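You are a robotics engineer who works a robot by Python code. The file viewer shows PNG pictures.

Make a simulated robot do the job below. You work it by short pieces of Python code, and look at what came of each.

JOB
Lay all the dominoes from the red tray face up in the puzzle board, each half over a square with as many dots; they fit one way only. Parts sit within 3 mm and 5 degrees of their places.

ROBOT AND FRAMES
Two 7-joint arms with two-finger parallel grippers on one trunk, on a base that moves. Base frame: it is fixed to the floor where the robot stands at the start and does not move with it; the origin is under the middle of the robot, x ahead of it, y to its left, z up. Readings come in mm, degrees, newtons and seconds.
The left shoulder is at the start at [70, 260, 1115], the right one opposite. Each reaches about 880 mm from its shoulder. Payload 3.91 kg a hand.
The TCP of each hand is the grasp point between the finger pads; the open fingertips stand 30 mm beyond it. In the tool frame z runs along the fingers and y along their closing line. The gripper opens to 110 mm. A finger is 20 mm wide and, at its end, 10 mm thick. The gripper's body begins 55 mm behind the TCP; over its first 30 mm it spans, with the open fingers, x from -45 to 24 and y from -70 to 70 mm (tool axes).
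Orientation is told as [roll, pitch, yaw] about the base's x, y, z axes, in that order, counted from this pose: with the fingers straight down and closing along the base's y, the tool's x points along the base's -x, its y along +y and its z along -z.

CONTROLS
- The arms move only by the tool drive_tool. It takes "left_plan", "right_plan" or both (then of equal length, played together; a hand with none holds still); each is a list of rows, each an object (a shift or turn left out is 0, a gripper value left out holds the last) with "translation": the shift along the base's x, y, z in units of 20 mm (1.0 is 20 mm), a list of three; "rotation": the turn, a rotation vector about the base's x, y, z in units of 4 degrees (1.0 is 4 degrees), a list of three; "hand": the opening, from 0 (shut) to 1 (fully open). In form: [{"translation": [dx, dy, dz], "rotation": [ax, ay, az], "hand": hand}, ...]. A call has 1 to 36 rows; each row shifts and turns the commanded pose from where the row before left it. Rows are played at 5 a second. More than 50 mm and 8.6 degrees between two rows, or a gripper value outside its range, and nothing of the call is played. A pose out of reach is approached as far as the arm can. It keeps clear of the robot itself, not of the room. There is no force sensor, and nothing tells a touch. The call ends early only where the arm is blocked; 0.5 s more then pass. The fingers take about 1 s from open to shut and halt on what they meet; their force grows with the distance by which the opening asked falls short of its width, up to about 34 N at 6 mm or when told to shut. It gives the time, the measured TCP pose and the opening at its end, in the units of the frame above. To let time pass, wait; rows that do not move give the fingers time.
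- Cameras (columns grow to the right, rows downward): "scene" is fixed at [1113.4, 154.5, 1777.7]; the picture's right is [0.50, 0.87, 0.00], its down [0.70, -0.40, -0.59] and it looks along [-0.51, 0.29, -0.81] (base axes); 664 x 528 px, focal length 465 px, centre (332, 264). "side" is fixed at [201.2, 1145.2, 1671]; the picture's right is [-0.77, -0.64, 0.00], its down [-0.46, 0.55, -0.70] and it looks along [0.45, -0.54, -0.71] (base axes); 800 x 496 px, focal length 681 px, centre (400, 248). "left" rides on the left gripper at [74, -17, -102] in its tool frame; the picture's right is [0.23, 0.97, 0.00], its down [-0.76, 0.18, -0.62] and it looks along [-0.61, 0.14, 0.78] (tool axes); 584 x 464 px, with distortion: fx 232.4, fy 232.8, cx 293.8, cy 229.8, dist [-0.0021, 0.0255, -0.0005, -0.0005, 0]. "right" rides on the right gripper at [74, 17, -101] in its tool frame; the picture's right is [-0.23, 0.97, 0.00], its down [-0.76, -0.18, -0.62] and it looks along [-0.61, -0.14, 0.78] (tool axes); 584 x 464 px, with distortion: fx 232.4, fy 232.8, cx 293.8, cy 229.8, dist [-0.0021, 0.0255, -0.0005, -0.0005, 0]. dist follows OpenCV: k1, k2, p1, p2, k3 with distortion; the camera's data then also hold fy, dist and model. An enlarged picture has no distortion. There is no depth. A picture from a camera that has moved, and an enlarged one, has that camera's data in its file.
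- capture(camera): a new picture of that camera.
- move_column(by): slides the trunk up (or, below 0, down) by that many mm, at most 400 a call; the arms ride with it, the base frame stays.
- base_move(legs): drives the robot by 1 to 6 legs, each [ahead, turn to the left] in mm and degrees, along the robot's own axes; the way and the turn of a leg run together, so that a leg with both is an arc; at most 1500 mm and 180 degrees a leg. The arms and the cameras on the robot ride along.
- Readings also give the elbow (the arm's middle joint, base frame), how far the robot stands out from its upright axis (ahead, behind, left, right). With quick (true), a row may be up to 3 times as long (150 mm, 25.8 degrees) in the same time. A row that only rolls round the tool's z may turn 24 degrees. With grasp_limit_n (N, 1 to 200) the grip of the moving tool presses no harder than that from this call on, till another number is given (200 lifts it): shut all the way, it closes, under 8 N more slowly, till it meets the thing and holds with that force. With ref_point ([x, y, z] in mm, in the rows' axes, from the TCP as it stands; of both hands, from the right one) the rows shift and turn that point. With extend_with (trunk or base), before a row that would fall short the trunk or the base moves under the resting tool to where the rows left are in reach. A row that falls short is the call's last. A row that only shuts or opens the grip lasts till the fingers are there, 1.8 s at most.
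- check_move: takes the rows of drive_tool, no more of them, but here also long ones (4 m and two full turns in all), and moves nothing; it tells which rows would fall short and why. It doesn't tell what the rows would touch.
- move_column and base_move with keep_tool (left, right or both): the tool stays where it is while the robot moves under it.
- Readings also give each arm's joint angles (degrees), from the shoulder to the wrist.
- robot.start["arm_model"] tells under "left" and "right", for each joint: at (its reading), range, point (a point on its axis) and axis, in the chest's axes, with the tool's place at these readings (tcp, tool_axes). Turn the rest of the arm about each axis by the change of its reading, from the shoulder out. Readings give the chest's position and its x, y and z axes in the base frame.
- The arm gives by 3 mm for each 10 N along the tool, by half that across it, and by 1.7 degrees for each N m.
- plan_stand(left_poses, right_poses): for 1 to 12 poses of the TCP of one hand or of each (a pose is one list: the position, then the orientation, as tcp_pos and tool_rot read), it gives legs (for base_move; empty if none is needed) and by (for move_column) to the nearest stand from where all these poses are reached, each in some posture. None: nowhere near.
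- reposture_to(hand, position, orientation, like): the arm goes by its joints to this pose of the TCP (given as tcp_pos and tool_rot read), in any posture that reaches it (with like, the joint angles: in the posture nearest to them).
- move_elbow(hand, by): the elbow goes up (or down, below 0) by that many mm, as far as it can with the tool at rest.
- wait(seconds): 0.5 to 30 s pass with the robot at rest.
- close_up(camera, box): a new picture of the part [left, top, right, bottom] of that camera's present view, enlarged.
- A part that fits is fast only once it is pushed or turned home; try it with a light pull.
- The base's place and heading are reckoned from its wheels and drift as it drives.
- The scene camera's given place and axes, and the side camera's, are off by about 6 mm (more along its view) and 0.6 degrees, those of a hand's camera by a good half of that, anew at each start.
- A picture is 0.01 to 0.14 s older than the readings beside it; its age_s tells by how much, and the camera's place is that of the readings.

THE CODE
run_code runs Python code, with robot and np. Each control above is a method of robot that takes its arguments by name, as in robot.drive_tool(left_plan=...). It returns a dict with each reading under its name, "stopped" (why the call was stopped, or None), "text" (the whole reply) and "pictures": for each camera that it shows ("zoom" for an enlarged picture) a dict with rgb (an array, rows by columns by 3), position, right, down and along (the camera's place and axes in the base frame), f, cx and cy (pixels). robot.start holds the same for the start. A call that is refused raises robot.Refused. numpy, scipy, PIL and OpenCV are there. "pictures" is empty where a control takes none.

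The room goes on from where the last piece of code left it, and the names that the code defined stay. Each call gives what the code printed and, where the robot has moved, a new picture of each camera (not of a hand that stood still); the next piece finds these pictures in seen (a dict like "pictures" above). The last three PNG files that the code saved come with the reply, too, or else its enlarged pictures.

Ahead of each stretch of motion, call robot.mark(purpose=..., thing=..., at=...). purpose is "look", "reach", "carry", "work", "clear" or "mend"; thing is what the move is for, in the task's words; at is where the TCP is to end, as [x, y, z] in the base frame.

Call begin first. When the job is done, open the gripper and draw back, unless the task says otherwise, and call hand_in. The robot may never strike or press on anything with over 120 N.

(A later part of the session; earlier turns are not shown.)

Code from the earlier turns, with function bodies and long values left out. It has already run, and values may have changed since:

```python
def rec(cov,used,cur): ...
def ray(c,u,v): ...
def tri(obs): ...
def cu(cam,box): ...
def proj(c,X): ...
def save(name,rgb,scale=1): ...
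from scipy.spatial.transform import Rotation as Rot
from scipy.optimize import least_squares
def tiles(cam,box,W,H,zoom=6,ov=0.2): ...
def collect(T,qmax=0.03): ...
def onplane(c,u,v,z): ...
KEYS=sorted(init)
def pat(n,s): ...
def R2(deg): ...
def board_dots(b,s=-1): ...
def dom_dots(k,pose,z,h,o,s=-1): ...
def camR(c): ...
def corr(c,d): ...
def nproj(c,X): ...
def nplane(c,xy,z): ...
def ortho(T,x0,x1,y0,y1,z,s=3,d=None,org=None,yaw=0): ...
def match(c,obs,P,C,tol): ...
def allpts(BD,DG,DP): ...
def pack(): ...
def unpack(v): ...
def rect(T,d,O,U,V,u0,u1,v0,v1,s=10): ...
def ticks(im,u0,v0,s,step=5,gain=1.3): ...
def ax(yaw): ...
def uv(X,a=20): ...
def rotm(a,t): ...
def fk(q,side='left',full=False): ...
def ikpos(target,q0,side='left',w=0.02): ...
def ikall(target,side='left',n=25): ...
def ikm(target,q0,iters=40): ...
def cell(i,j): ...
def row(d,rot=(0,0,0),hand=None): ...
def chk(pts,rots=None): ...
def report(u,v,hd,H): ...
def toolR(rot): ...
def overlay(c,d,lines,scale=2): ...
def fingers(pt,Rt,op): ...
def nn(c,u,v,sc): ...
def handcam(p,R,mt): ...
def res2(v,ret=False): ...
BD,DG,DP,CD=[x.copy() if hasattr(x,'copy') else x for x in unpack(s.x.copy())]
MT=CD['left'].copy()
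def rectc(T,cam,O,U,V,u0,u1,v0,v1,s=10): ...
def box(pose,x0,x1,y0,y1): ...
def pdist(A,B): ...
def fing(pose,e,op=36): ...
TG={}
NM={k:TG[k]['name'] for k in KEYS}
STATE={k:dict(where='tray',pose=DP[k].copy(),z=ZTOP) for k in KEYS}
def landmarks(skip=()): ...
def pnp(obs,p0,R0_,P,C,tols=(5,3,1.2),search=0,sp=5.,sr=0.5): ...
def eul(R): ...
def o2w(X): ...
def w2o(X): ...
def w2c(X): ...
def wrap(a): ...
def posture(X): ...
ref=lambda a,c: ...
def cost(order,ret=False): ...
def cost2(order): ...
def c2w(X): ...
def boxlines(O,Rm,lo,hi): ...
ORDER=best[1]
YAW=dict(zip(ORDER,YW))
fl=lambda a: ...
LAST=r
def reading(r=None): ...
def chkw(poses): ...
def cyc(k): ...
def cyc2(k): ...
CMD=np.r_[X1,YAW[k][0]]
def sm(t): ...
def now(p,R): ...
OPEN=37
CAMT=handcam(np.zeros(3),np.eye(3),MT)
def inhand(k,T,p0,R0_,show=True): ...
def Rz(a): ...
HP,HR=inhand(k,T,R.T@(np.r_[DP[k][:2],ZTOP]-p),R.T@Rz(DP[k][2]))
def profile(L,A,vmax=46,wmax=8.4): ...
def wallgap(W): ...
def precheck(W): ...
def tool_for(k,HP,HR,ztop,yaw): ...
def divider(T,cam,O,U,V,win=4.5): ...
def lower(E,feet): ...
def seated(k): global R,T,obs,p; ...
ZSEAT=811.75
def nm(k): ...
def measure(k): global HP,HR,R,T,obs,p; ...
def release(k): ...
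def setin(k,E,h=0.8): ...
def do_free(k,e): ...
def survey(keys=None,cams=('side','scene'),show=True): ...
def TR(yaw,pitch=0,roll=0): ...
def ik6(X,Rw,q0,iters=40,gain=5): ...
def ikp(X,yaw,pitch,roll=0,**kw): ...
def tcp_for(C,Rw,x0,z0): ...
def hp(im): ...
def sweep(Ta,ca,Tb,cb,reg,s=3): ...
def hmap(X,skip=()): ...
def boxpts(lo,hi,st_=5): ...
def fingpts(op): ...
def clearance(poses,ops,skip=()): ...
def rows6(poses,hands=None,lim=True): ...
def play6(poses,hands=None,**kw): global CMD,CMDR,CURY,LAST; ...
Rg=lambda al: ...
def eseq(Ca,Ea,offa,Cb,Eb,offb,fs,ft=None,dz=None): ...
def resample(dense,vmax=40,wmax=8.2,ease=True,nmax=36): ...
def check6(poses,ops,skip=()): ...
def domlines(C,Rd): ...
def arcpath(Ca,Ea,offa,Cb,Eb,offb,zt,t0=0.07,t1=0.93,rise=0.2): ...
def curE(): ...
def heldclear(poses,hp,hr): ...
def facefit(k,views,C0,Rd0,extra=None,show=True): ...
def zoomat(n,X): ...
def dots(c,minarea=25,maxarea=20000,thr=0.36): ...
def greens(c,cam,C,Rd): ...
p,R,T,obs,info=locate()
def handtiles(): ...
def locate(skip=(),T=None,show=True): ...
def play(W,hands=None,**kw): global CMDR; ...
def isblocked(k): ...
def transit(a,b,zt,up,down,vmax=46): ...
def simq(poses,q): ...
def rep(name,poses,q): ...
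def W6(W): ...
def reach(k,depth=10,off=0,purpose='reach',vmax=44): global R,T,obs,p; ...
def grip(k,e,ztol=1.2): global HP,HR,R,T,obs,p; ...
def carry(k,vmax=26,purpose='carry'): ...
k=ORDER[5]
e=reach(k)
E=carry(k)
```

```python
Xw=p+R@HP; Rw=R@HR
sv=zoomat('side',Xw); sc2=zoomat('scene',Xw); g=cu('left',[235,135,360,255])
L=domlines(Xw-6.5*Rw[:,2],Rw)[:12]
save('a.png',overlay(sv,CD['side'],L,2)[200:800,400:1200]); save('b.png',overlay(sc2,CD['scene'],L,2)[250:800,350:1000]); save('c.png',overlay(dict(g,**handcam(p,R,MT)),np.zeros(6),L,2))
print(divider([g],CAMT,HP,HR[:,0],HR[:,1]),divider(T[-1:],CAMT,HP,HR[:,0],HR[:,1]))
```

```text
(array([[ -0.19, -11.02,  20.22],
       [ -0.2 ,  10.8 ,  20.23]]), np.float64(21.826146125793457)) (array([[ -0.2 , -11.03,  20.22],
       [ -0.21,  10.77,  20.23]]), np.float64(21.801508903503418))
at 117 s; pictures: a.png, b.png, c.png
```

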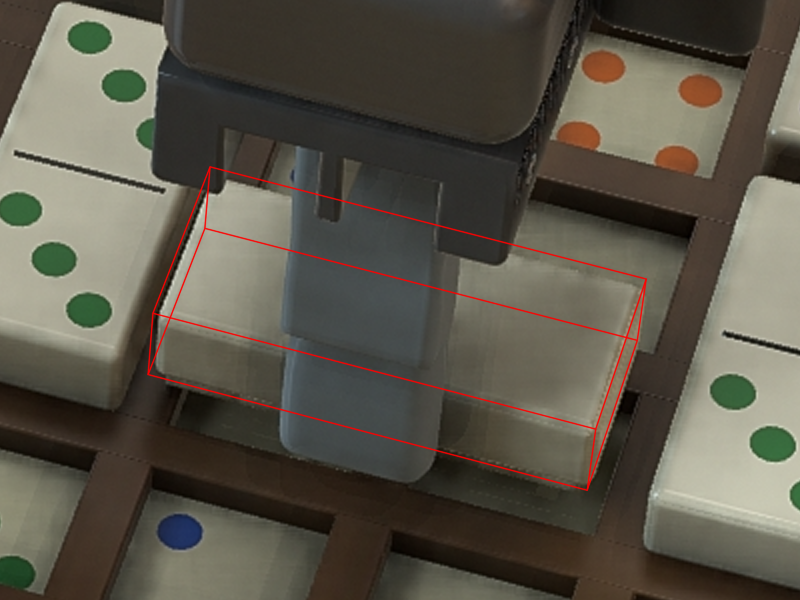

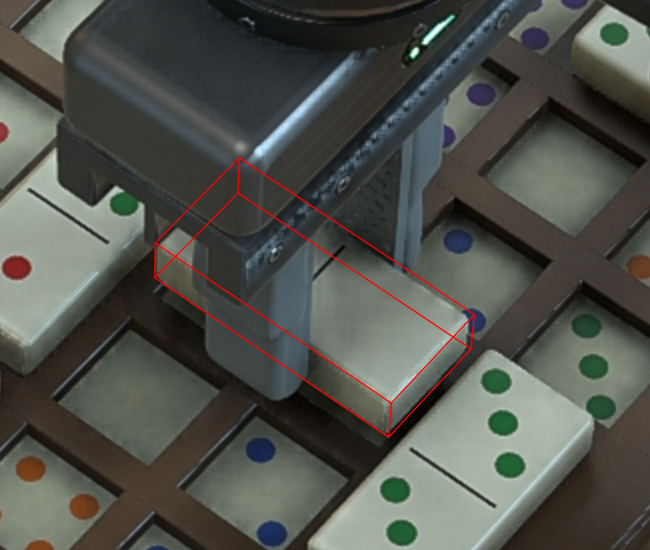

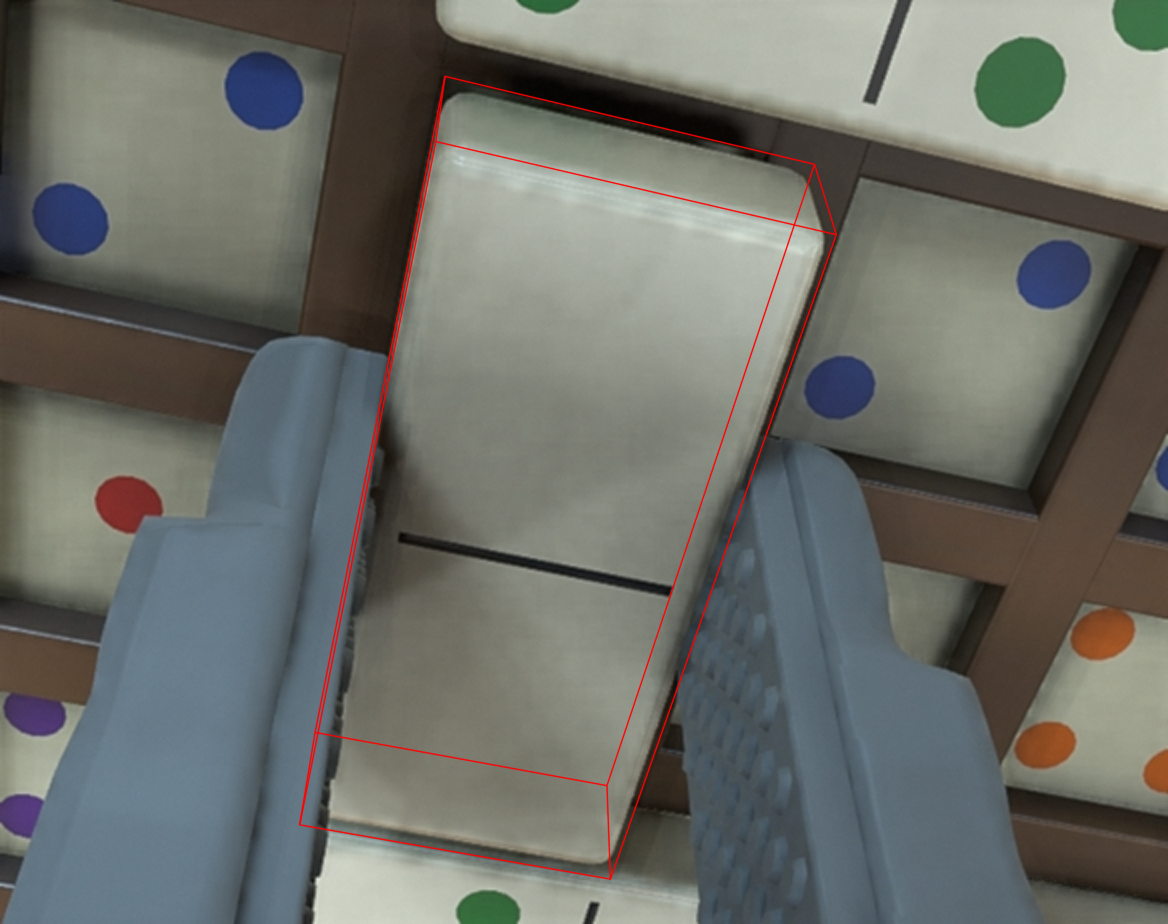

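```python
def inhand(k,T,p0,R0_,show=True,held=True):
    obs=collect(T[-1:]); P,C=dom_dots(k,np.zeros(3),0,DG[1],DG[2],s=1); v=np.zeros(6)
    def pose(v): return p0+v[:3],Rot.from_rotvec(np.radians(v[3:])).as_matrix()@R0_
    for tol in (4.5,2,1):
        pp,RR=pose(v); Ms=[];Os=[]
        if len(P) and len(obs):
            oi,idx=match(CAMT,obs,P@RR.T+pp,C,tol); Ms+=list(P[idx]); Os+=list(obs[oi,:2])
        nd=len(Ms); dv=divider(T[-1:],CAMT,pp,RR[:,0],RR[:,1])
        if dv is not None and abs(dv[1]-21.95)<1.2: Ms+=[[0,-10.98,0],[0,10.98,0]]; Os+=list(nproj(CAMT,dv[0])[0])
        Ms=np.array(Ms);Os=np.array(Os); w=np.r_[[0.03]*nd,[0.06]*(len(Ms)-nd)][:,None]
        def f(v,raw=False):
            pp,RR=pose(v); xy,z=nproj(CAMT,Ms@RR.T+pp); e=(xy-Os)*z[:,None]
            if raw: return e
            if held: pr_=np.r_[v[0]/0.4,pp[1]/0.04,v[2]/2,RR[1,2]/0.003,v[4]/(0.4 if nd<3 else 2),v[5]/1]
            else: pr_=np.r_[v[:3]/[1.5,1.5,0.5 if nd<3 else 2],v[3:]/([0.3,0.3,2] if nd<3 else 2)]
            return np.r_[(e/w).ravel(),pr_]
        s=least_squares(f,v); v=s.x
    pp,RR=pose(v)
    if show: print('  in hand',pp,'tilt',np.degrees(RR[:2,2]),'change',v,'n',nd,len(Ms)-nd,'rms %.3f'%np.sqrt((f(v,True)**2).mean()))
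    return pp,RR
def rebase(f=0.8):
    global CMD
    d=now(p,R)-CMD; CMD=CMD+f*d*[1,1,1,0]
def seated(k):
    global p,R,T,obs
    T=handtiles(); p,R,T,obs,info=locate(skip=[k],T=T,show=False); tp=TG[k]['pose']
    hp,hr=inhand(k,T,R.T@(np.r_[tp[:2],ZSEAT]-p),R.T@Rz(tp[2]),held=False,show=False)
    Xw=p+R@hp; Rw=R@hr; yw=tp[2]+wrap(np.degrees(np.arctan2(Rw[1,0],Rw[0,0]))-tp[2])
    print('SEATED?',NM[k],k,'along/across',((Xw[:2]-tp[:2])@R2(tp[2])).round(2),'yaw %.2f'%(yw-tp[2]),'top-ZSEAT %.2f'%(Xw[2]-ZSEAT),'tilt',np.degrees(Rw[:2,2]).round(2))
    STATE[k]=dict(where='board',pose=np.r_[Xw[:2],yw],z=Xw[2]); rebase()
    return Xw[2]-ZSEAT
HP=np.array([-0.66,0,19.7]); E=measure(k)
setin(k,E)
FORCE=200
k=ORDER[6]; print(NM[k],k,isblocked(k)); e=reach(k); save('a.png',T[-1]['rgb'])
```

```text
in hand [-0.74 -0.01 21.08] tilt [-0.22  0.  ] change [-0.08 -0.01  1.38 -0.02  0.   -0.03] n 0 2 rms 0.006
  hand [580.97 522.84 840.94] [  -0.09   -0.03 -159.28] vs reading [-1.61  0.5   0.56] n 45 rms 0.046 sd [0.02 0.02 0.02]
OFFSET along/across [ 1.92 -0.98] yaw -0.05 above seat 8.11 tips above seated tops -0.81 tilt [-0.15 -0.15] true-cmd [ 2.01  0.21  0.49 -0.13]
t 117.5 rows 4 open 26.9 q [63, 29, -126, 116, -53, -42, 42] chest z 1378.5 read-cmd [ 1.3 -0.6  1.3] 
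  in hand [-0.77 -0.   21.13] tilt [-0.22 -0.  ] change [-0.03  0.    0.05 -0.   -0.   -0.  ] n 0 2 rms 0.003
  hand [577.86 523.37 833.75] [  -0.06   -0.07 -159.25] vs reading [-0.21  1.09 -0.73] n 41 rms 0.047 sd [0.02 0.02 0.02]
OFFSET along/across [-0.85  0.59] yaw -0.01 above seat 0.87 tips above seated tops -8.00 tilt [-0.12 -0.11] true-cmd [ 1.05  0.49  0.61 -0.14]
t 118.0 rows 1 open 36.9 q [63, 29, -126, 116, -53, -42, 41] chest z 1378.6 read-cmd [ 1.3 -0.5  1. ] 
SEATED? N (0, 0) along/across [-0.79  0.55] yaw -0.04 top-ZSEAT -0.14 tilt [ 0.01 -0.02]
C (1, 2) False
t 121.1 rows 13 open 36.9 q [68, 54, -124, 96, -39, -18, -12] chest z 1376.3 read-cmd [0.9 0.1 0.8] 
  hand [762.76 654.34 823.06] [   0.09   -0.15 -169.64] vs reading [-0.09  0.07 -0.93] n 24 rms 0.014 sd [0.02 0.02 0.02]
pick err [ 0.73 -0.25 -0.28 -0.09]
at 121 s; pictures: scene, left, side, a.png
```

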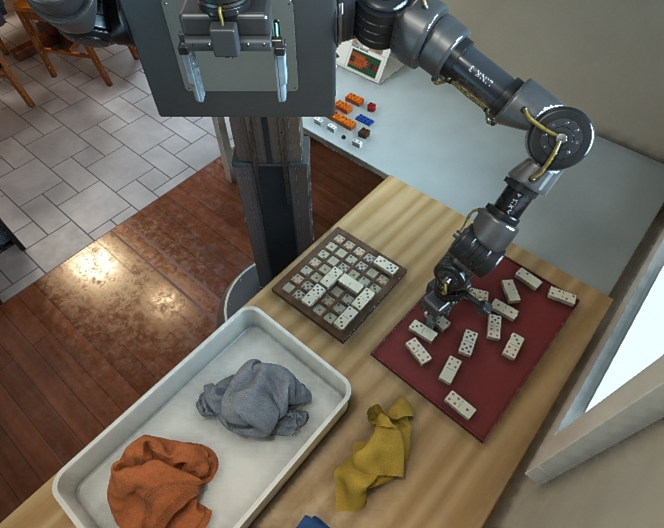

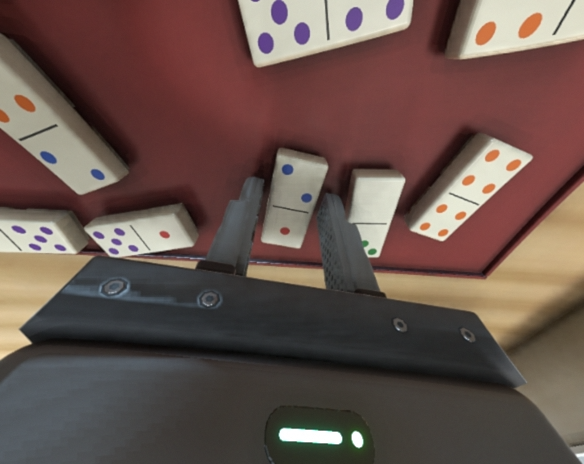

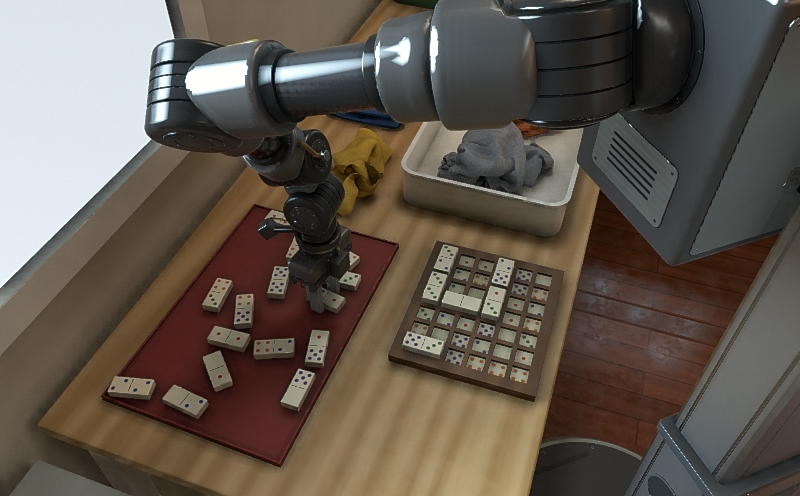

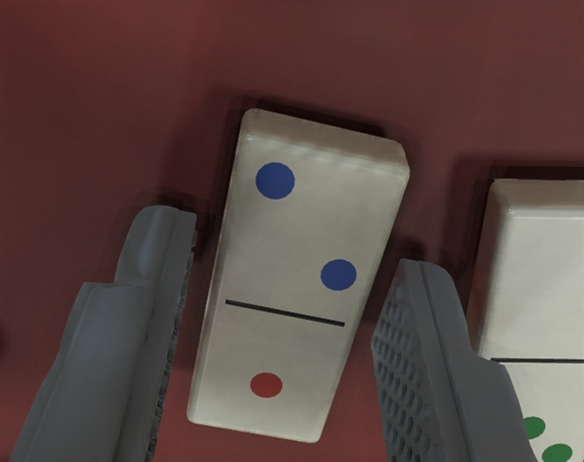

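```python
def grip(k,e,ztol=1.2):
    global p,R,T,obs,HP,HR
    W=[CMD]; H=[0]
    if abs(e[2])>ztol:
        c=CMD-[0,0,e[2],0]; W=[c,c]; H=[OPEN,0]
    play(W,H,grasp_limit_n=FORCE)
    p,R,T,obs,info=locate(skip=[k]); st_=STATE[k]
    g0=R.T@(np.r_[st_['pose'][:2],st_['z']]-p); yw=ref(eul(R)[2],st_['pose'][2]); yw=yw if abs(yw-st_['pose'][2])<90 else ref(yw+180,st_['pose'][2])
    HP,HR=inhand(k,T,g0*[1,0,1],R.T@Rz(yw))
    assert 24<LAST['left_opening']<28.5
    STATE[k]['where']='hand'
    if info['n']>=6: rebase(0.6)
def carry(k,vmax=26,purpose='carry'):
    hov=max(9,30-HP[2]+3.5) if isblocked(k) else 9
    goal=tool_for(k,HP,HR,ZSEAT+hov,YAW[k][1]); zt=ZSEAT+18+12+HP[2]; rise=zt-CMD[2]-11
    W=transit(CMD,goal,zt,[rise*0.14,rise*0.52,rise],[zt-goal[2]-7,4,0],vmax=vmax); precheck(W)
    hcl=heldclear(W6(W),HP+HR@[0,0,-6.5],HR); assert hcl[2:-3].min()>3,hcl
    robot.mark(purpose=purpose,thing=nm(k),at=fl(w2o(goal[:3]-[0,0,8 if hov==9 else 3])))
    play(W); assert LAST['left_opening']>24,'lost it'
    return measure(k)
def setin(k,E,h=0.6):
    assert np.linalg.norm(E[:2])<3 and E[2]>5.5,E
    lower(E*[0.8,0.8,1,0.7],h); E=measure(k)
    assert E[2]<2.5 and np.linalg.norm(E[:2])<1.5, E
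    dz=release(k); assert abs(dz)<0.8,dz
def nxt():
    global k
    k=[j for j in ORDER if STATE[j]['where']=='tray'][0]; b=isblocked(k); print('NEXT',NM[k],k,'blocked' if b else 'free')
    return reach(k,8.3 if b else 10)
grip(k,e); E=carry(k); setin(k,E); e=nxt()
save('a.png',T[-1]['rgb'])
```

```text
t 121.9 rows 1 open 26.8 q [68, 54, -124, 96, -38, -18, -12] chest z 1376.3 read-cmd [1.2 0.2 0.6] 
  hand [763.1  654.45 822.86] [   0.08   -0.14 -169.64] vs reading [-0.06  0.08 -0.92] n 22 rms 0.008 sd [0.02 0.03 0.02]
  in hand [-1.    0.   19.47] tilt [-0.39  0.09] change [-0.03  0.   -0.05  0.01  0.24 -0.14] n 3 2 rms 0.016
t 128.1 rows 29 open 26.8 q [61, 8, -127, 116, -64, -43, -112] chest z 1379.8 read-cmd [ 1.  -0.5  0.1] 
  in hand [-0.96  0.01 19.42] tilt [-0.3   0.09] change [ 0.04  0.   -0.05  0.   -0.09  0.09] n 3 2 rms 0.022
  hand [493.13 454.92 840.65] [-0.04 -0.08 20.59] vs reading [-1.58  0.86  0.37] n 29 rms 0.068 sd [0.04 0.02 0.03]
OFFSET along/across [ 0.54 -0.49] yaw -0.09 above seat 9.49 tips above seated tops -1.10 tilt [0.17 0.2 ] true-cmd [-0.62  0.34  0.43  0.  ]
t 129.5 rows 4 open 26.8 q [60, 8, -127, 114, -63, -43, -115] chest z 1379.8 read-cmd [ 0.  -1.2  1.2] 
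  in hand [-0.95  0.   19.4 ] tilt [-0.3   0.08] change [ 0.01 -0.   -0.01 -0.01 -0.    0.01] n 3 2 rms 0.019
  hand [493.33 454.79 831.92] [-0.03 -0.05 20.63] vs reading [-0.98  1.63 -0.57] n 26 rms 0.059 sd [0.04 0.02 0.04]
OFFSET along/across [ 0.43 -0.31] yaw -0.05 above seat 0.77 tips above seated tops -9.83 tilt [0.19 0.19] true-cmd [-0.97  0.43  0.59 -0.01]
t 130.4 rows 1 open 36.8 q [60, 8, -127, 114, -63, -43, -115] chest z 1379.8 read-cmd [ 0.1 -1.2  1.1] 
SEATED? C (1, 2) along/across [ 0.4  -0.21] yaw -0.08 top-ZSEAT 0.10 tilt [0.03 0.09]
NEXT A (0, 5) free
t 134.6 rows 19 open 36.8 q [52, 76, -120, 105, -24, -23, -113] chest z 1378.5 read-cmd [ 2.1 -1.4  0.1] 
  hand [672.76 807.64 822.94] [  0.12  -0.09 110.24] vs reading [-0.14  1.33 -0.34] n 17 rms 0.010 sd [0.03 0.03 0.07]
pick err [ 1.87 -0.45 -0.4   0.02]
at 135 s; pictures: scene, left, side, a.png
```

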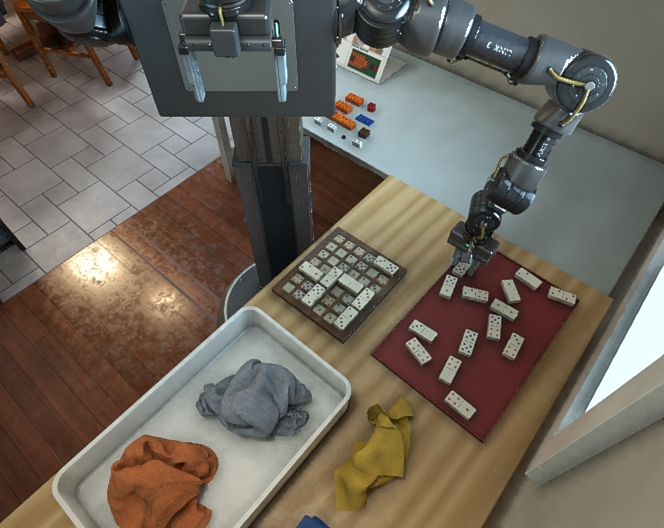

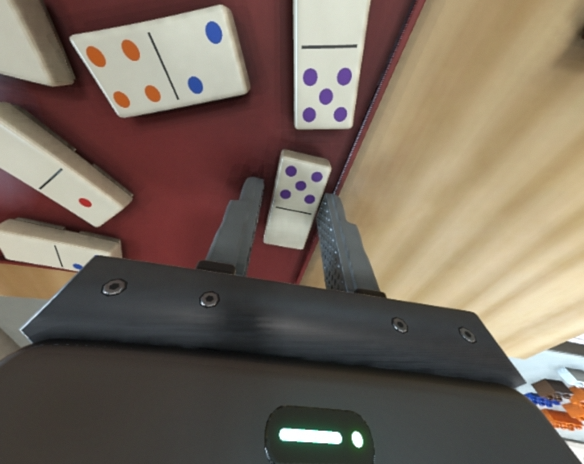

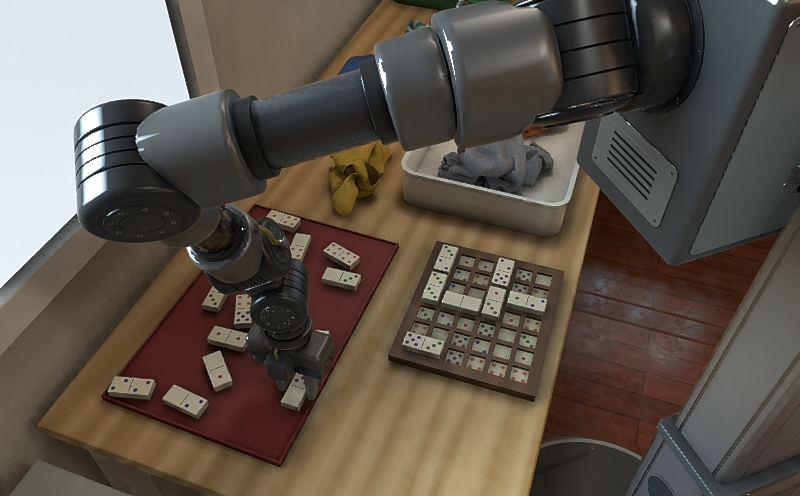

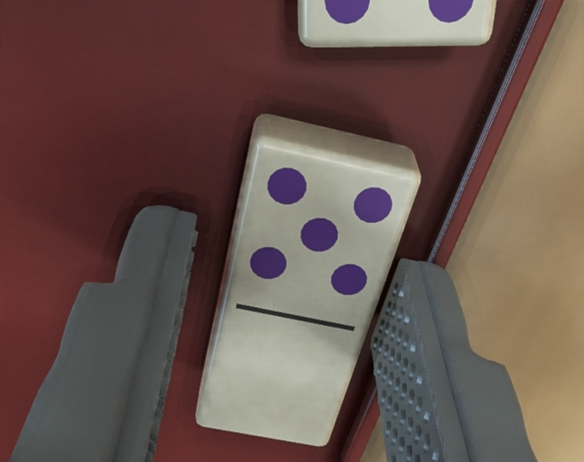

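```python
def reach(k,depth=10,off=0,purpose='reach',vmax=44):
    global p,R,T,obs
    s_=STATE[k]; goal=np.r_[s_['pose'][:2]+R2(s_['pose'][2])@[off,0],s_['z']+30-depth,YAW[k][0]]
    zt=ZSEAT+30+15; rise=max(ZSEAT+30+7-CMD[2],6); d0=max(depth+13,zt-goal[2]-11)
    W=transit(CMD,goal-[1.0,-0.1,-0.1,0],zt,[rise*0.3,rise],[d0,d0*0.45,d0*0.12,0],vmax=vmax); precheck(W)
    c=clearance(W6(W),[OPEN]*len(W)); assert c[0,2:-3].min()>5 and c[0,-1]>0.5 and c[1].min()>15,c
    robot.mark(purpose=purpose,thing=nm(k),at=fl(w2o(goal[:3])))
    play(W,[OPEN]*len(W))
    p,R,T,obs,info=locate(); e=now(p,R)-goal; print('pick err',e)
    return e
grip(k,e); E=carry(k); setin(k,E); e=nxt()
save('a.png',T[-1]['rgb'])
```

```text
t 135.2 rows 1 open 26.5 q [52, 76, -120, 105, -24, -23, -113] chest z 1378.5 read-cmd [ 2.2 -1.3  0. ] 
  hand [672.85 807.71 822.81] [  0.14  -0.08 110.24] vs reading [-0.15  1.3  -0.37] n 12 rms 0.009 sd [0.05 0.03 0.16]
  in hand [-1.16 -0.02 19.55] tilt [-0.09 -0.03] change [-0.15 -0.02  0.08 -0.17  0.01  0.16] n 5 2 rms 0.014
t 141.1 rows 25 open 26.5 q [61, 7, -117, 105, -68, -36, 59] chest z 1378.0 read-cmd [ 0.7 -2.3 -0.3] 
  in hand [-1.34 -0.01 23.09] tilt [-0.84 -0.02] change [-0.18  0.01  3.54  0.01  0.75 -0.05] n 5 2 rms 0.025
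  hand [519.8  390.67 839.92] [  -0.06   -0.2  -159.37] vs reading [-0.78  1.32 -0.06] n 26 rms 0.083 sd [0.03 0.03 0.08]
OFFSET along/across [-0.5  -0.88] yaw -0.20 above seat 5.08 tips above seated tops -1.83 tilt [-0.58 -0.26] true-cmd [-0.06 -1.   -0.38 -0.25]
Traceback (most recent call last):
  File "code77", line 12, in <module>
    grip(k,e); E=carry(k); setin(k,E); e=nxt()
                           ~~~~~^^^^^
  File "code76", line 23, in setin
    assert np.linalg.norm(E[:2])<3 and E[2]>5.5,E
           ^^^^^^^^^^^^^^^^^^^^^^^^^^^^^^^^^^^^
AssertionError: [-0.15 -1.    5.08 -0.2 ]
at 141 s; pictures: scene, left, side, 514_zoom.png, 515_zoom.png, 516_zoom.png
```

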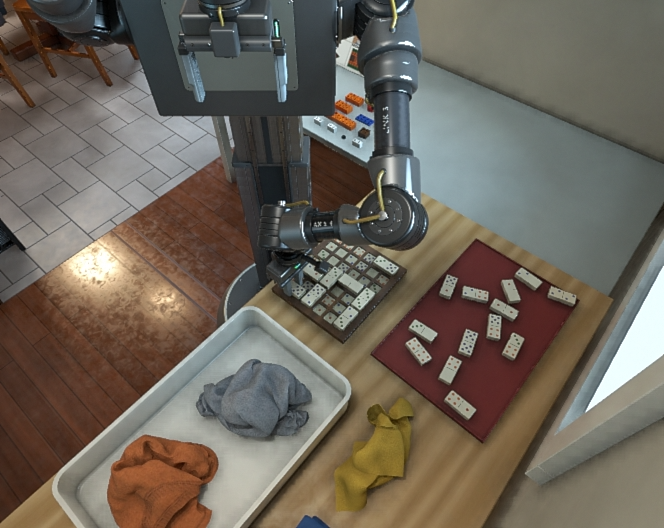

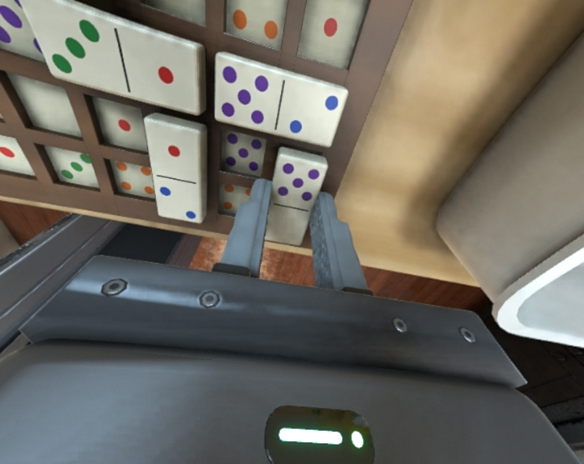

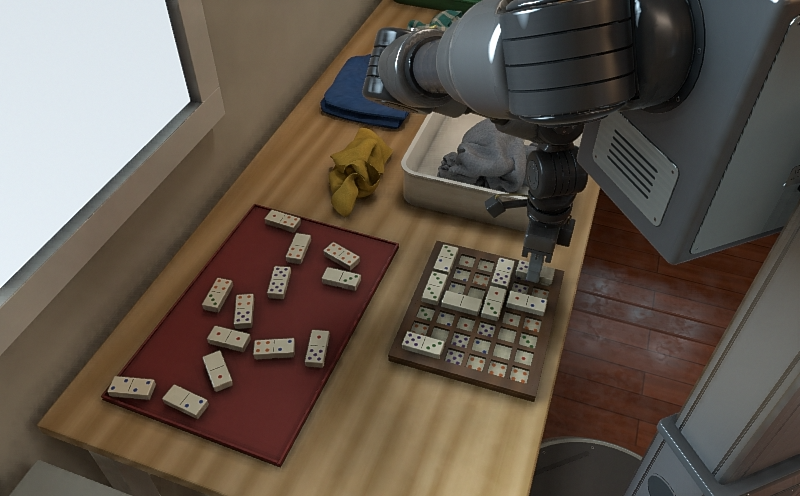

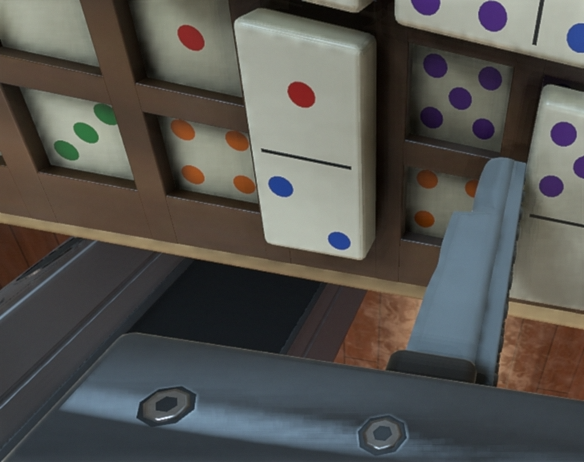

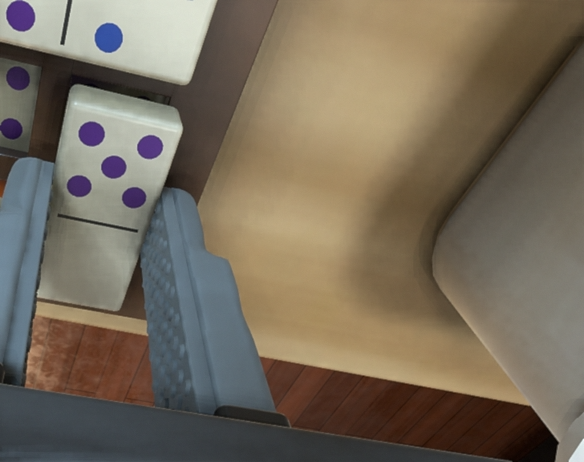

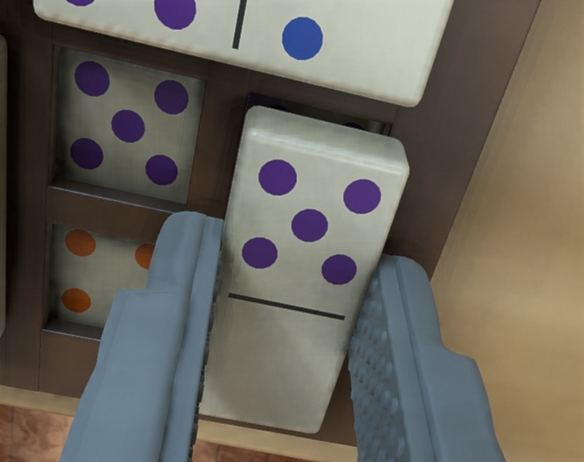

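```python
def setin(k,E,h=0.6):
    assert np.linalg.norm(E[:2])<3 and E[2]>2,E
    lower(E*[0.8,0.8,1,0.7],h); E=measure(k)
    assert E[2]<2.5 and np.linalg.norm(E[:2])<1.5, E
    dz=release(k); assert abs(dz)<0.8,dz
def carry(k,vmax=28,purpose='carry'):
    hov=max(10.5,30-HP[2]+3.5) if isblocked(k) else 10.5
    goal=tool_for(k,HP,HR,ZSEAT+hov,YAW[k][1]); zt=ZSEAT+18+13+HP[2]; rise=zt-CMD[2]-11
    W=transit(CMD,goal,zt,[rise*0.14,rise*0.52,rise],[zt-goal[2]-7,4,0],vmax=vmax); precheck(W)
    hcl=heldclear(W6(W),HP+HR@[0,0,-6.5],HR); assert hcl[2:-3].min()>3,hcl
    robot.mark(purpose=purpose,thing=nm(k),at=fl(w2o(goal[:3]-[0,0,3 if isblocked(k) else 10])))
    play(W); assert LAST['left_opening']>24,'lost it'
    return measure(k)
def nxt():
    global k
    k=[j for j in ORDER if STATE[j]['where']=='tray'][0]; b=isblocked(k); print('NEXT',NM[k],k,'blocked' if b else 'free')
    return reach(k,9.3 if b else 10.3)
setin(k,E); e=nxt()
save('a.png',T[-1]['rgb'])
```

```text
t 142.0 rows 3 open 26.5 q [60, 7, -117, 105, -68, -36, 59] chest z 1378.0 read-cmd [ 0.8 -1.5  0.6] 
  in hand [-1.35 -0.01 23.1 ] tilt [-0.87 -0.01] change [-0.01 -0.    0.01  0.01  0.03  0.01] n 5 2 rms 0.023
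  hand [519.29 392.04 836.1 ] [  -0.     -0.16 -158.9 ] vs reading [-1.51  1.1  -0.28] n 26 rms 0.083 sd [0.03 0.03 0.08]
OFFSET along/across [-0.46  0.54] yaw 0.27 above seat 1.25 tips above seated tops -5.65 tilt [-0.67 -0.24] true-cmd [-0.7  -0.42  0.28  0.08]
t 142.8 rows 1 open 37.0 q [60, 7, -117, 105, -67, -36, 58] chest z 1378.0 read-cmd [ 1.1 -1.5  0.3] 
SEATED? A (0, 5) along/across [-0.3   0.49] yaw 0.28 top-ZSEAT -0.12 tilt [0.21 0.08]
NEXT K (2, 4) free
t 147.3 rows 19 open 37.0 q [61, 70, -120, 95, -32, -14, 4] chest z 1377.3 read-cmd [ 1.  -0.5 -0.8] 
  hand [753.16 779.78 822.49] [  -0.09    0.   -136.38] vs reading [-0.31  0.72  0.11] n 21 rms 0.009 sd [0.03 0.03 0.05]
pick err [-0.34  0.31 -0.55 -0.01]
at 147 s; pictures: scene, left, side, a.png
```

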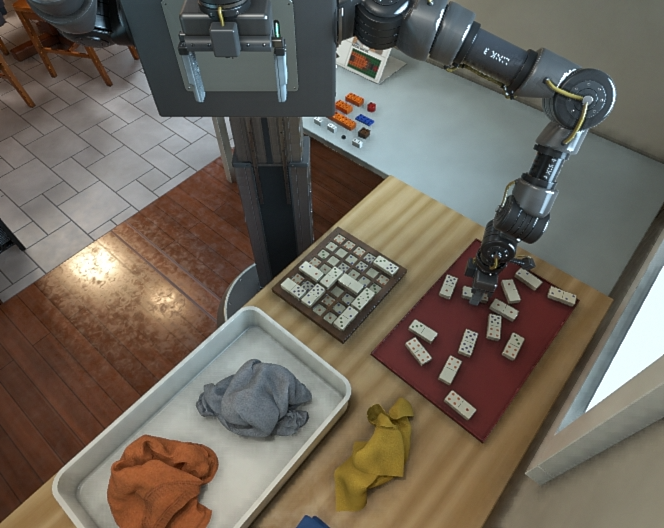

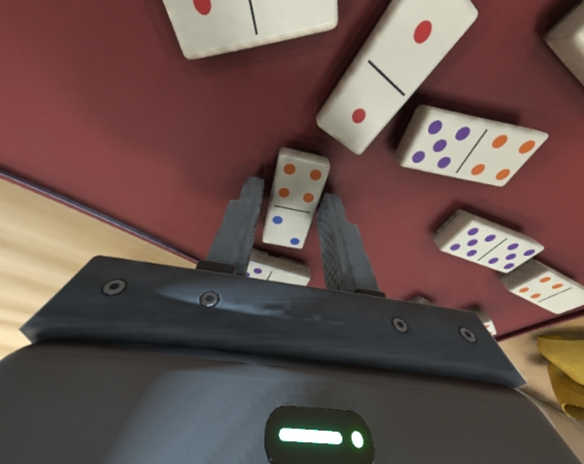

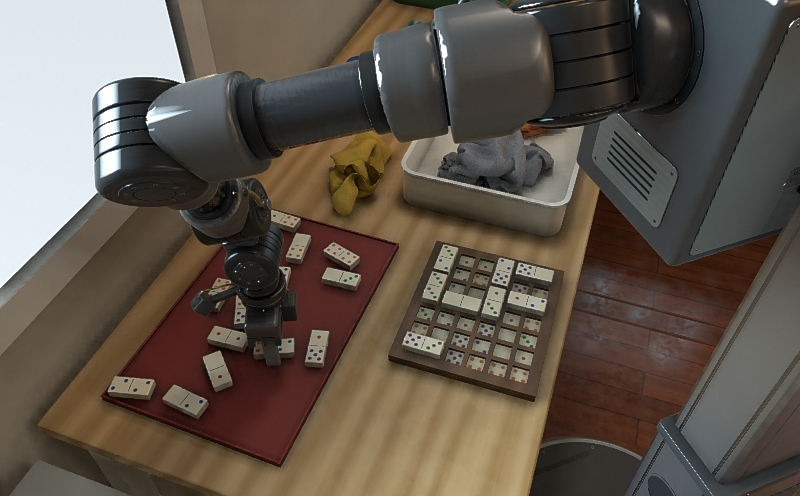

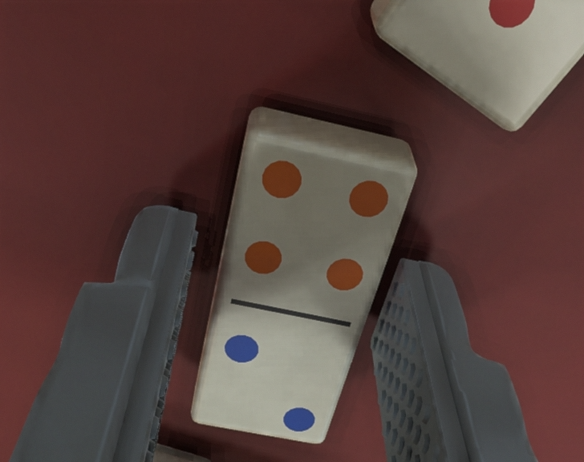

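```python
def boardcheck(update=True):
    ks=[j for j in KEYS if STATE[j]['where']=='board']; out,_=survey(ks,show=False); s_=''
    for j,(X,yw,v,n) in out.items():
        tp=TG[j]['pose']; both=min(n.values())>=2
        if update and both: STATE[j].update(pose=np.r_[X[:2],yw],z=X[2])
        s_+='%s off %.1f yaw %.1f dz %.1f tilt %.1f%s; '%(NM[j],np.linalg.norm(X[:2]-tp[:2]),(yw-tp[2]+90)%180-90,X[2]-ZSEAT,np.linalg.norm(v[3:5]),'' if both else ' (1 cam)')
    print(s_)
boardcheck()
grip(k,e); E=carry(k); setin(k,E); e=nxt()
save('a.png',T[-1]['rgb'])
```

```text
board shift side 41 [ 0.   -0.02  0.  ]
board shift scene 55 [ 0.   -0.01  0.  ]
N off 0.9 yaw -0.1 dz -0.0 tilt 0.2; A off 0.5 yaw 0.3 dz -0.1 tilt 0.2; C off 0.4 yaw -0.1 dz -0.0 tilt 0.1; I off 0.6 yaw 0.2 dz -0.0 tilt 0.1; S off 0.4 yaw -0.4 dz -0.0 tilt 0.1; H off 0.4 yaw 0.0 dz -0.0 tilt 0.1; T off 0.7 yaw -0.0 dz -0.0 tilt 0.1; R off 0.1 yaw -0.2 dz -0.0 tilt 0.1; 
t 147.8 rows 1 open 26.9 q [60, 69, -120, 95, -32, -14, 4] chest z 1377.3 read-cmd [ 1.2 -0.5 -0.9] 
  hand [753.38 779.7  822.17] [  -0.04    0.05 -136.39] vs reading [-0.3   0.65 -0.11] n 14 rms 0.009 sd [0.05 0.05 0.21]
  in hand [-0.14 -0.01 19.15] tilt [ 0.14 -0.01] change [-0.05 -0.01  0.32  0.02 -0.09  0.09] n 6 2 rms 0.013
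t 152.3 rows 20 open 26.9 q [51, 32, -123, 127, -63, -58, 141] chest z 1378.7 read-cmd [ 0.  -0.2 -0.2] 
  in hand [-0.05 -0.   19.27] tilt [-0.   -0.01] change [0.09 0.01 0.12 0.   0.14 0.05] n 6 2 rms 0.020
  hand [499.4  585.31 841.39] [ -0.    -0.06 -69.36] vs reading [-0.88  0.99  0.21] n 32 rms 0.035 sd [0.03 0.03 0.03]
OFFSET along/across [1.06 0.51] yaw -0.22 above seat 10.37 tips above seated tops -0.36 tilt [-0.03  0.05] true-cmd [-0.85  0.76 -0.01 -0.17]
t 153.5 rows 4 open 26.9 q [50, 33, -122, 125, -60, -58, 136] chest z 1378.7 read-cmd [ 0.6 -0.6  0.2] 
  in hand [-0.05 -0.   19.27] tilt [-0.01 -0.01] change [ 0.   -0.   -0.   -0.    0.    0.01] n 6 2 rms 0.021
  hand [500.55 584.04 831.32] [ -0.01  -0.07 -68.88] vs reading [-1.02  0.74 -0.46] n 31 rms 0.041 sd [0.03 0.03 0.03]
OFFSET along/across [-0.53 -0.11] yaw 0.26 above seat 0.30 tips above seated tops -10.43 tilt [-0.03  0.06] true-cmd [-0.39  0.15 -0.31  0.16]
t 154.0 rows 1 open 36.5 q [50, 33, -122, 125, -60, -58, 136] chest z 1378.7 read-cmd [-1.2 -0.4  0.8] 
SEATED? K (2, 4) along/across [-0.7  0.1] yaw 0.42 top-ZSEAT -0.07 tilt [-0.02 -0.03]
NEXT B (4, 5) blocked
t 157.9 rows 17 open 36.5 q [61, 62, -112, 76, -40, -3, 90] chest z 1381.1 read-cmd [-0.8 -0.8 -1. ] 
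  hand [846.55 758.68 823.91] [  0.11  -0.11 -45.01] vs reading [1.04 0.68 0.73] n 15 rms 0.011 sd [0.04 0.03 0.07]
pick err [-0.74  0.02 -0.13  0.01]
at 158 s; pictures: scene, left, side, a.png
```

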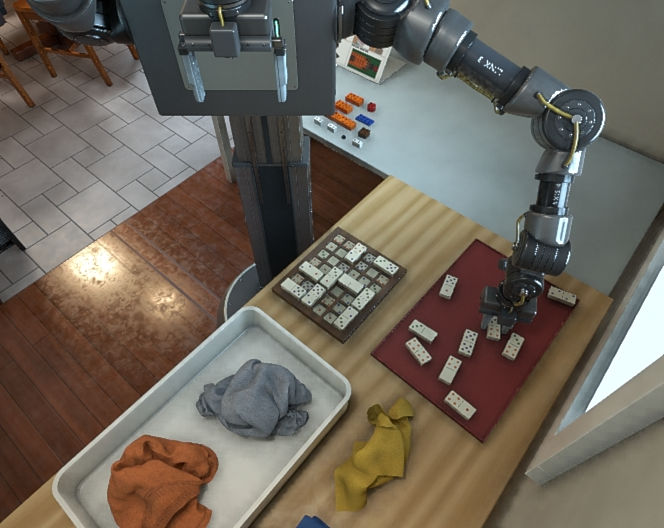

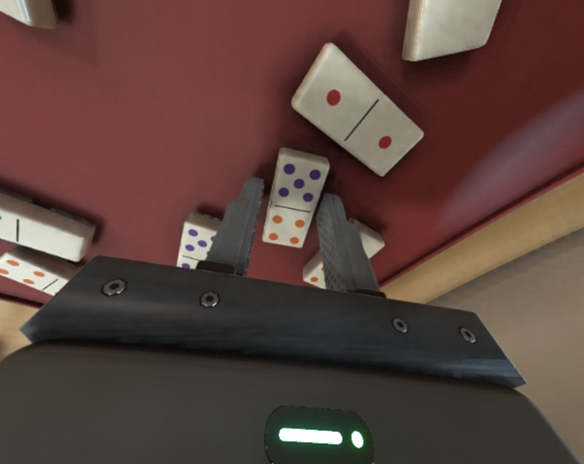

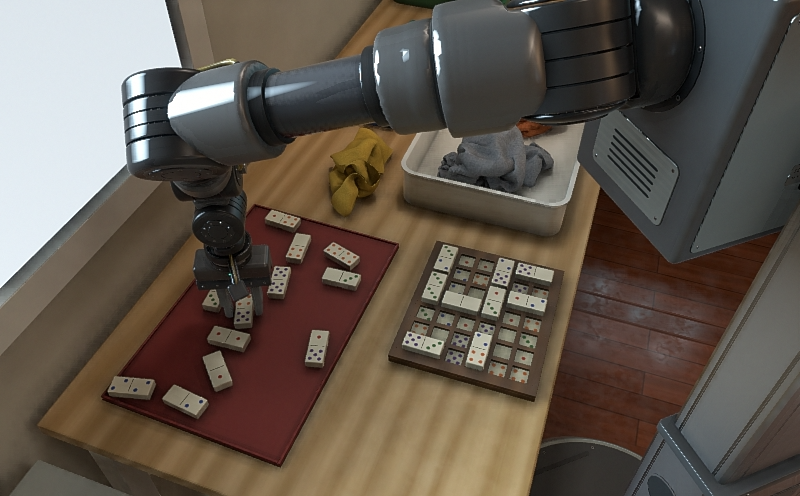

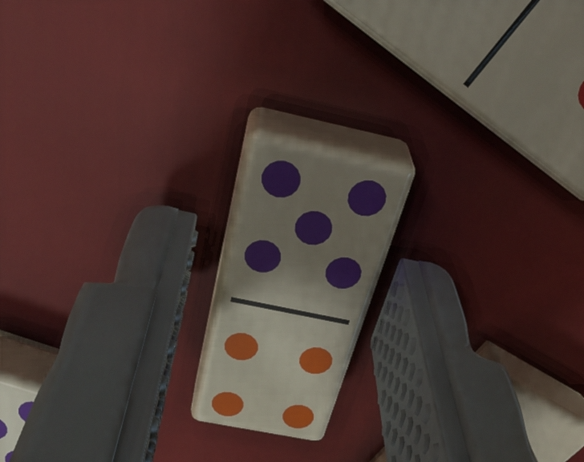

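```python
def lower_blocked(k,E,gap=0.5):
    tips=p[2]-30-ZSEAT; dz=min(tips-gap,E[2]-0.6)
    lower(E*[0.7,0.7,1,0.6],E[2]-dz); return measure(k)
grip(k,e); E=carry(k); E=lower_blocked(k,E)
save('a.png',T[-1]['rgb'])
```

```text
t 158.7 rows 1 open 26.9 q [61, 62, -112, 76, -41, -3, 90] chest z 1381.1 read-cmd [-0.7 -0.9 -0.4] 
  hand [846.14 758.19 824.63] [  0.15  -0.07 -44.97] vs reading [0.54 0.29 0.85] n 8 rms 0.021 sd [0.05 0.05 0.09]
  in hand [-0.43 -0.   21.2 ] tilt [-0.13  0.07] change [ 0.02 -0.   -0.09 -0.08  0.06  0.07] n 9 2 rms 0.015
t 164.1 rows 25 open 26.9 q [62, 7, -123, 112, -66, -39, 65] chest z 1377.9 read-cmd [ 0.2 -0.9 -1.2] 
  in hand [-0.46 -0.01 21.29] tilt [-0.18 -0.03] change [-0.03 -0.01  0.08 -0.09  0.05  0.01] n 9 2 rms 0.024
  hand [506.51 423.88 844.33] [  -0.01    0.01 -159.26] vs reading [-0.84  1.52  0.25] n 30 rms 0.044 sd [0.03 0.03 0.05]
OFFSET along/across [-0.34  0.82] yaw -0.06 above seat 11.30 tips above seated tops 2.58 tilt [-0.18 -0.05] true-cmd [-0.63  0.63 -0.92 -0.06]
t 164.8 rows 3 open 26.9 q [62, 7, -123, 112, -66, -39, 65] chest z 1377.9 read-cmd [0.2 0.6 0.1] 
  in hand [-0.47 -0.01 21.3 ] tilt [-0.16 -0.03] change [-0.01  0.    0.01 -0.01 -0.02  0.  ] n 9 2 rms 0.029
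  hand [506.49 423.6  843.18] [   0.03   -0.   -159.28] vs reading [-1.27  0.25 -0.1 ] n 28 rms 0.037 sd [0.03 0.03 0.05]
OFFSET along/across [-0.48  0.53] yaw -0.08 above seat 10.13 tips above seated tops 1.43 tilt [-0.17 -0.  ] true-cmd [-1.07  0.8   0.01 -0.11]
at 165 s; pictures: scene, left, side, a.png
```

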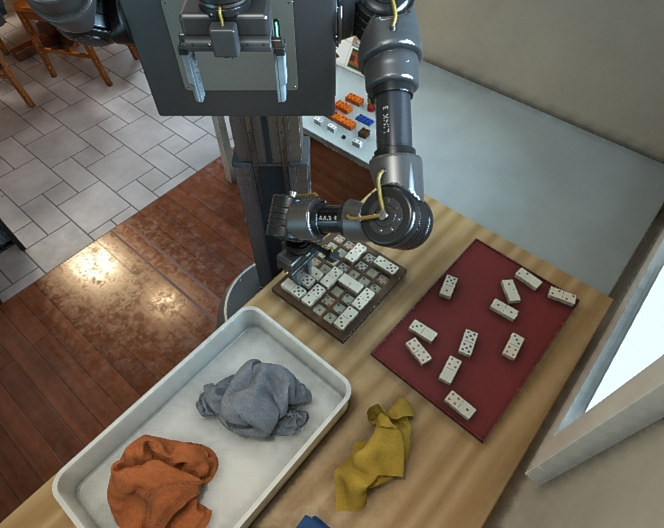

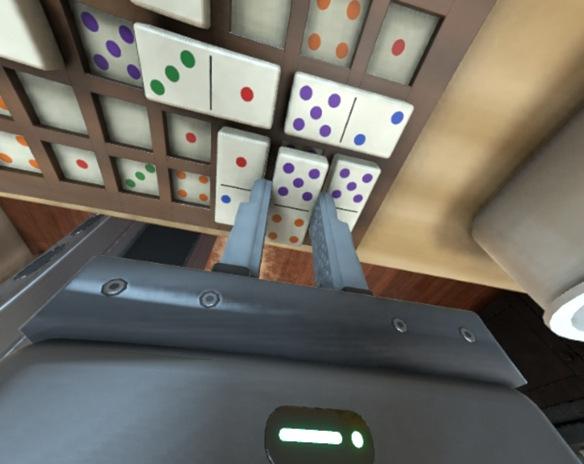

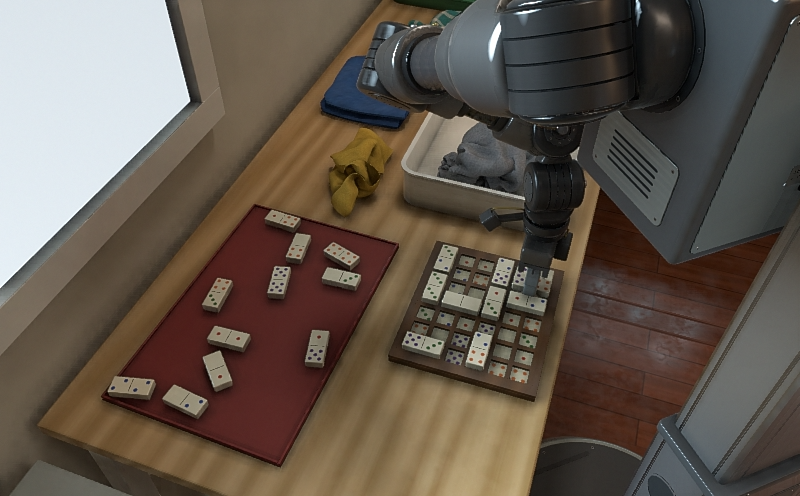

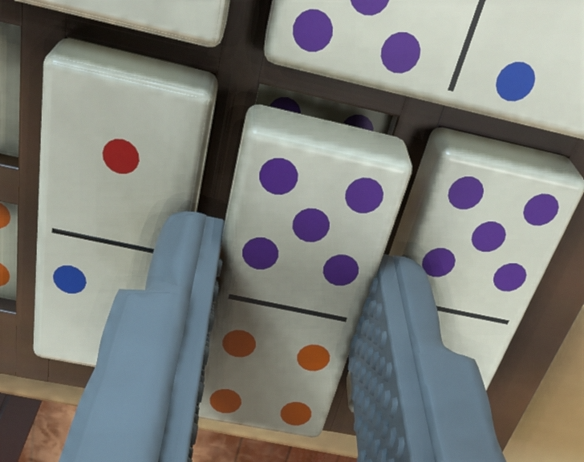

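```python
def release_blocked(k):
    robot.mark(purpose='clear',thing=nm(k),at=fl(w2o(CMD[:3])))
    play([CMD],[30.6]); return seated(k)
dz=release_blocked(k); save('a.png',T[-1]['rgb'])
```

```text
t 165.5 rows 1 open 31.0 q [62, 7, -123, 112, -66, -39, 65] chest z 1377.9 read-cmd [ 0.3  0.6 -0.1] 
SEATED? B (4, 5) along/across [-0.35  0.25] yaw 0.29 top-ZSEAT -0.15 tilt [ 0.   -0.02]
at 166 s; pictures: scene, left, side, a.png
```

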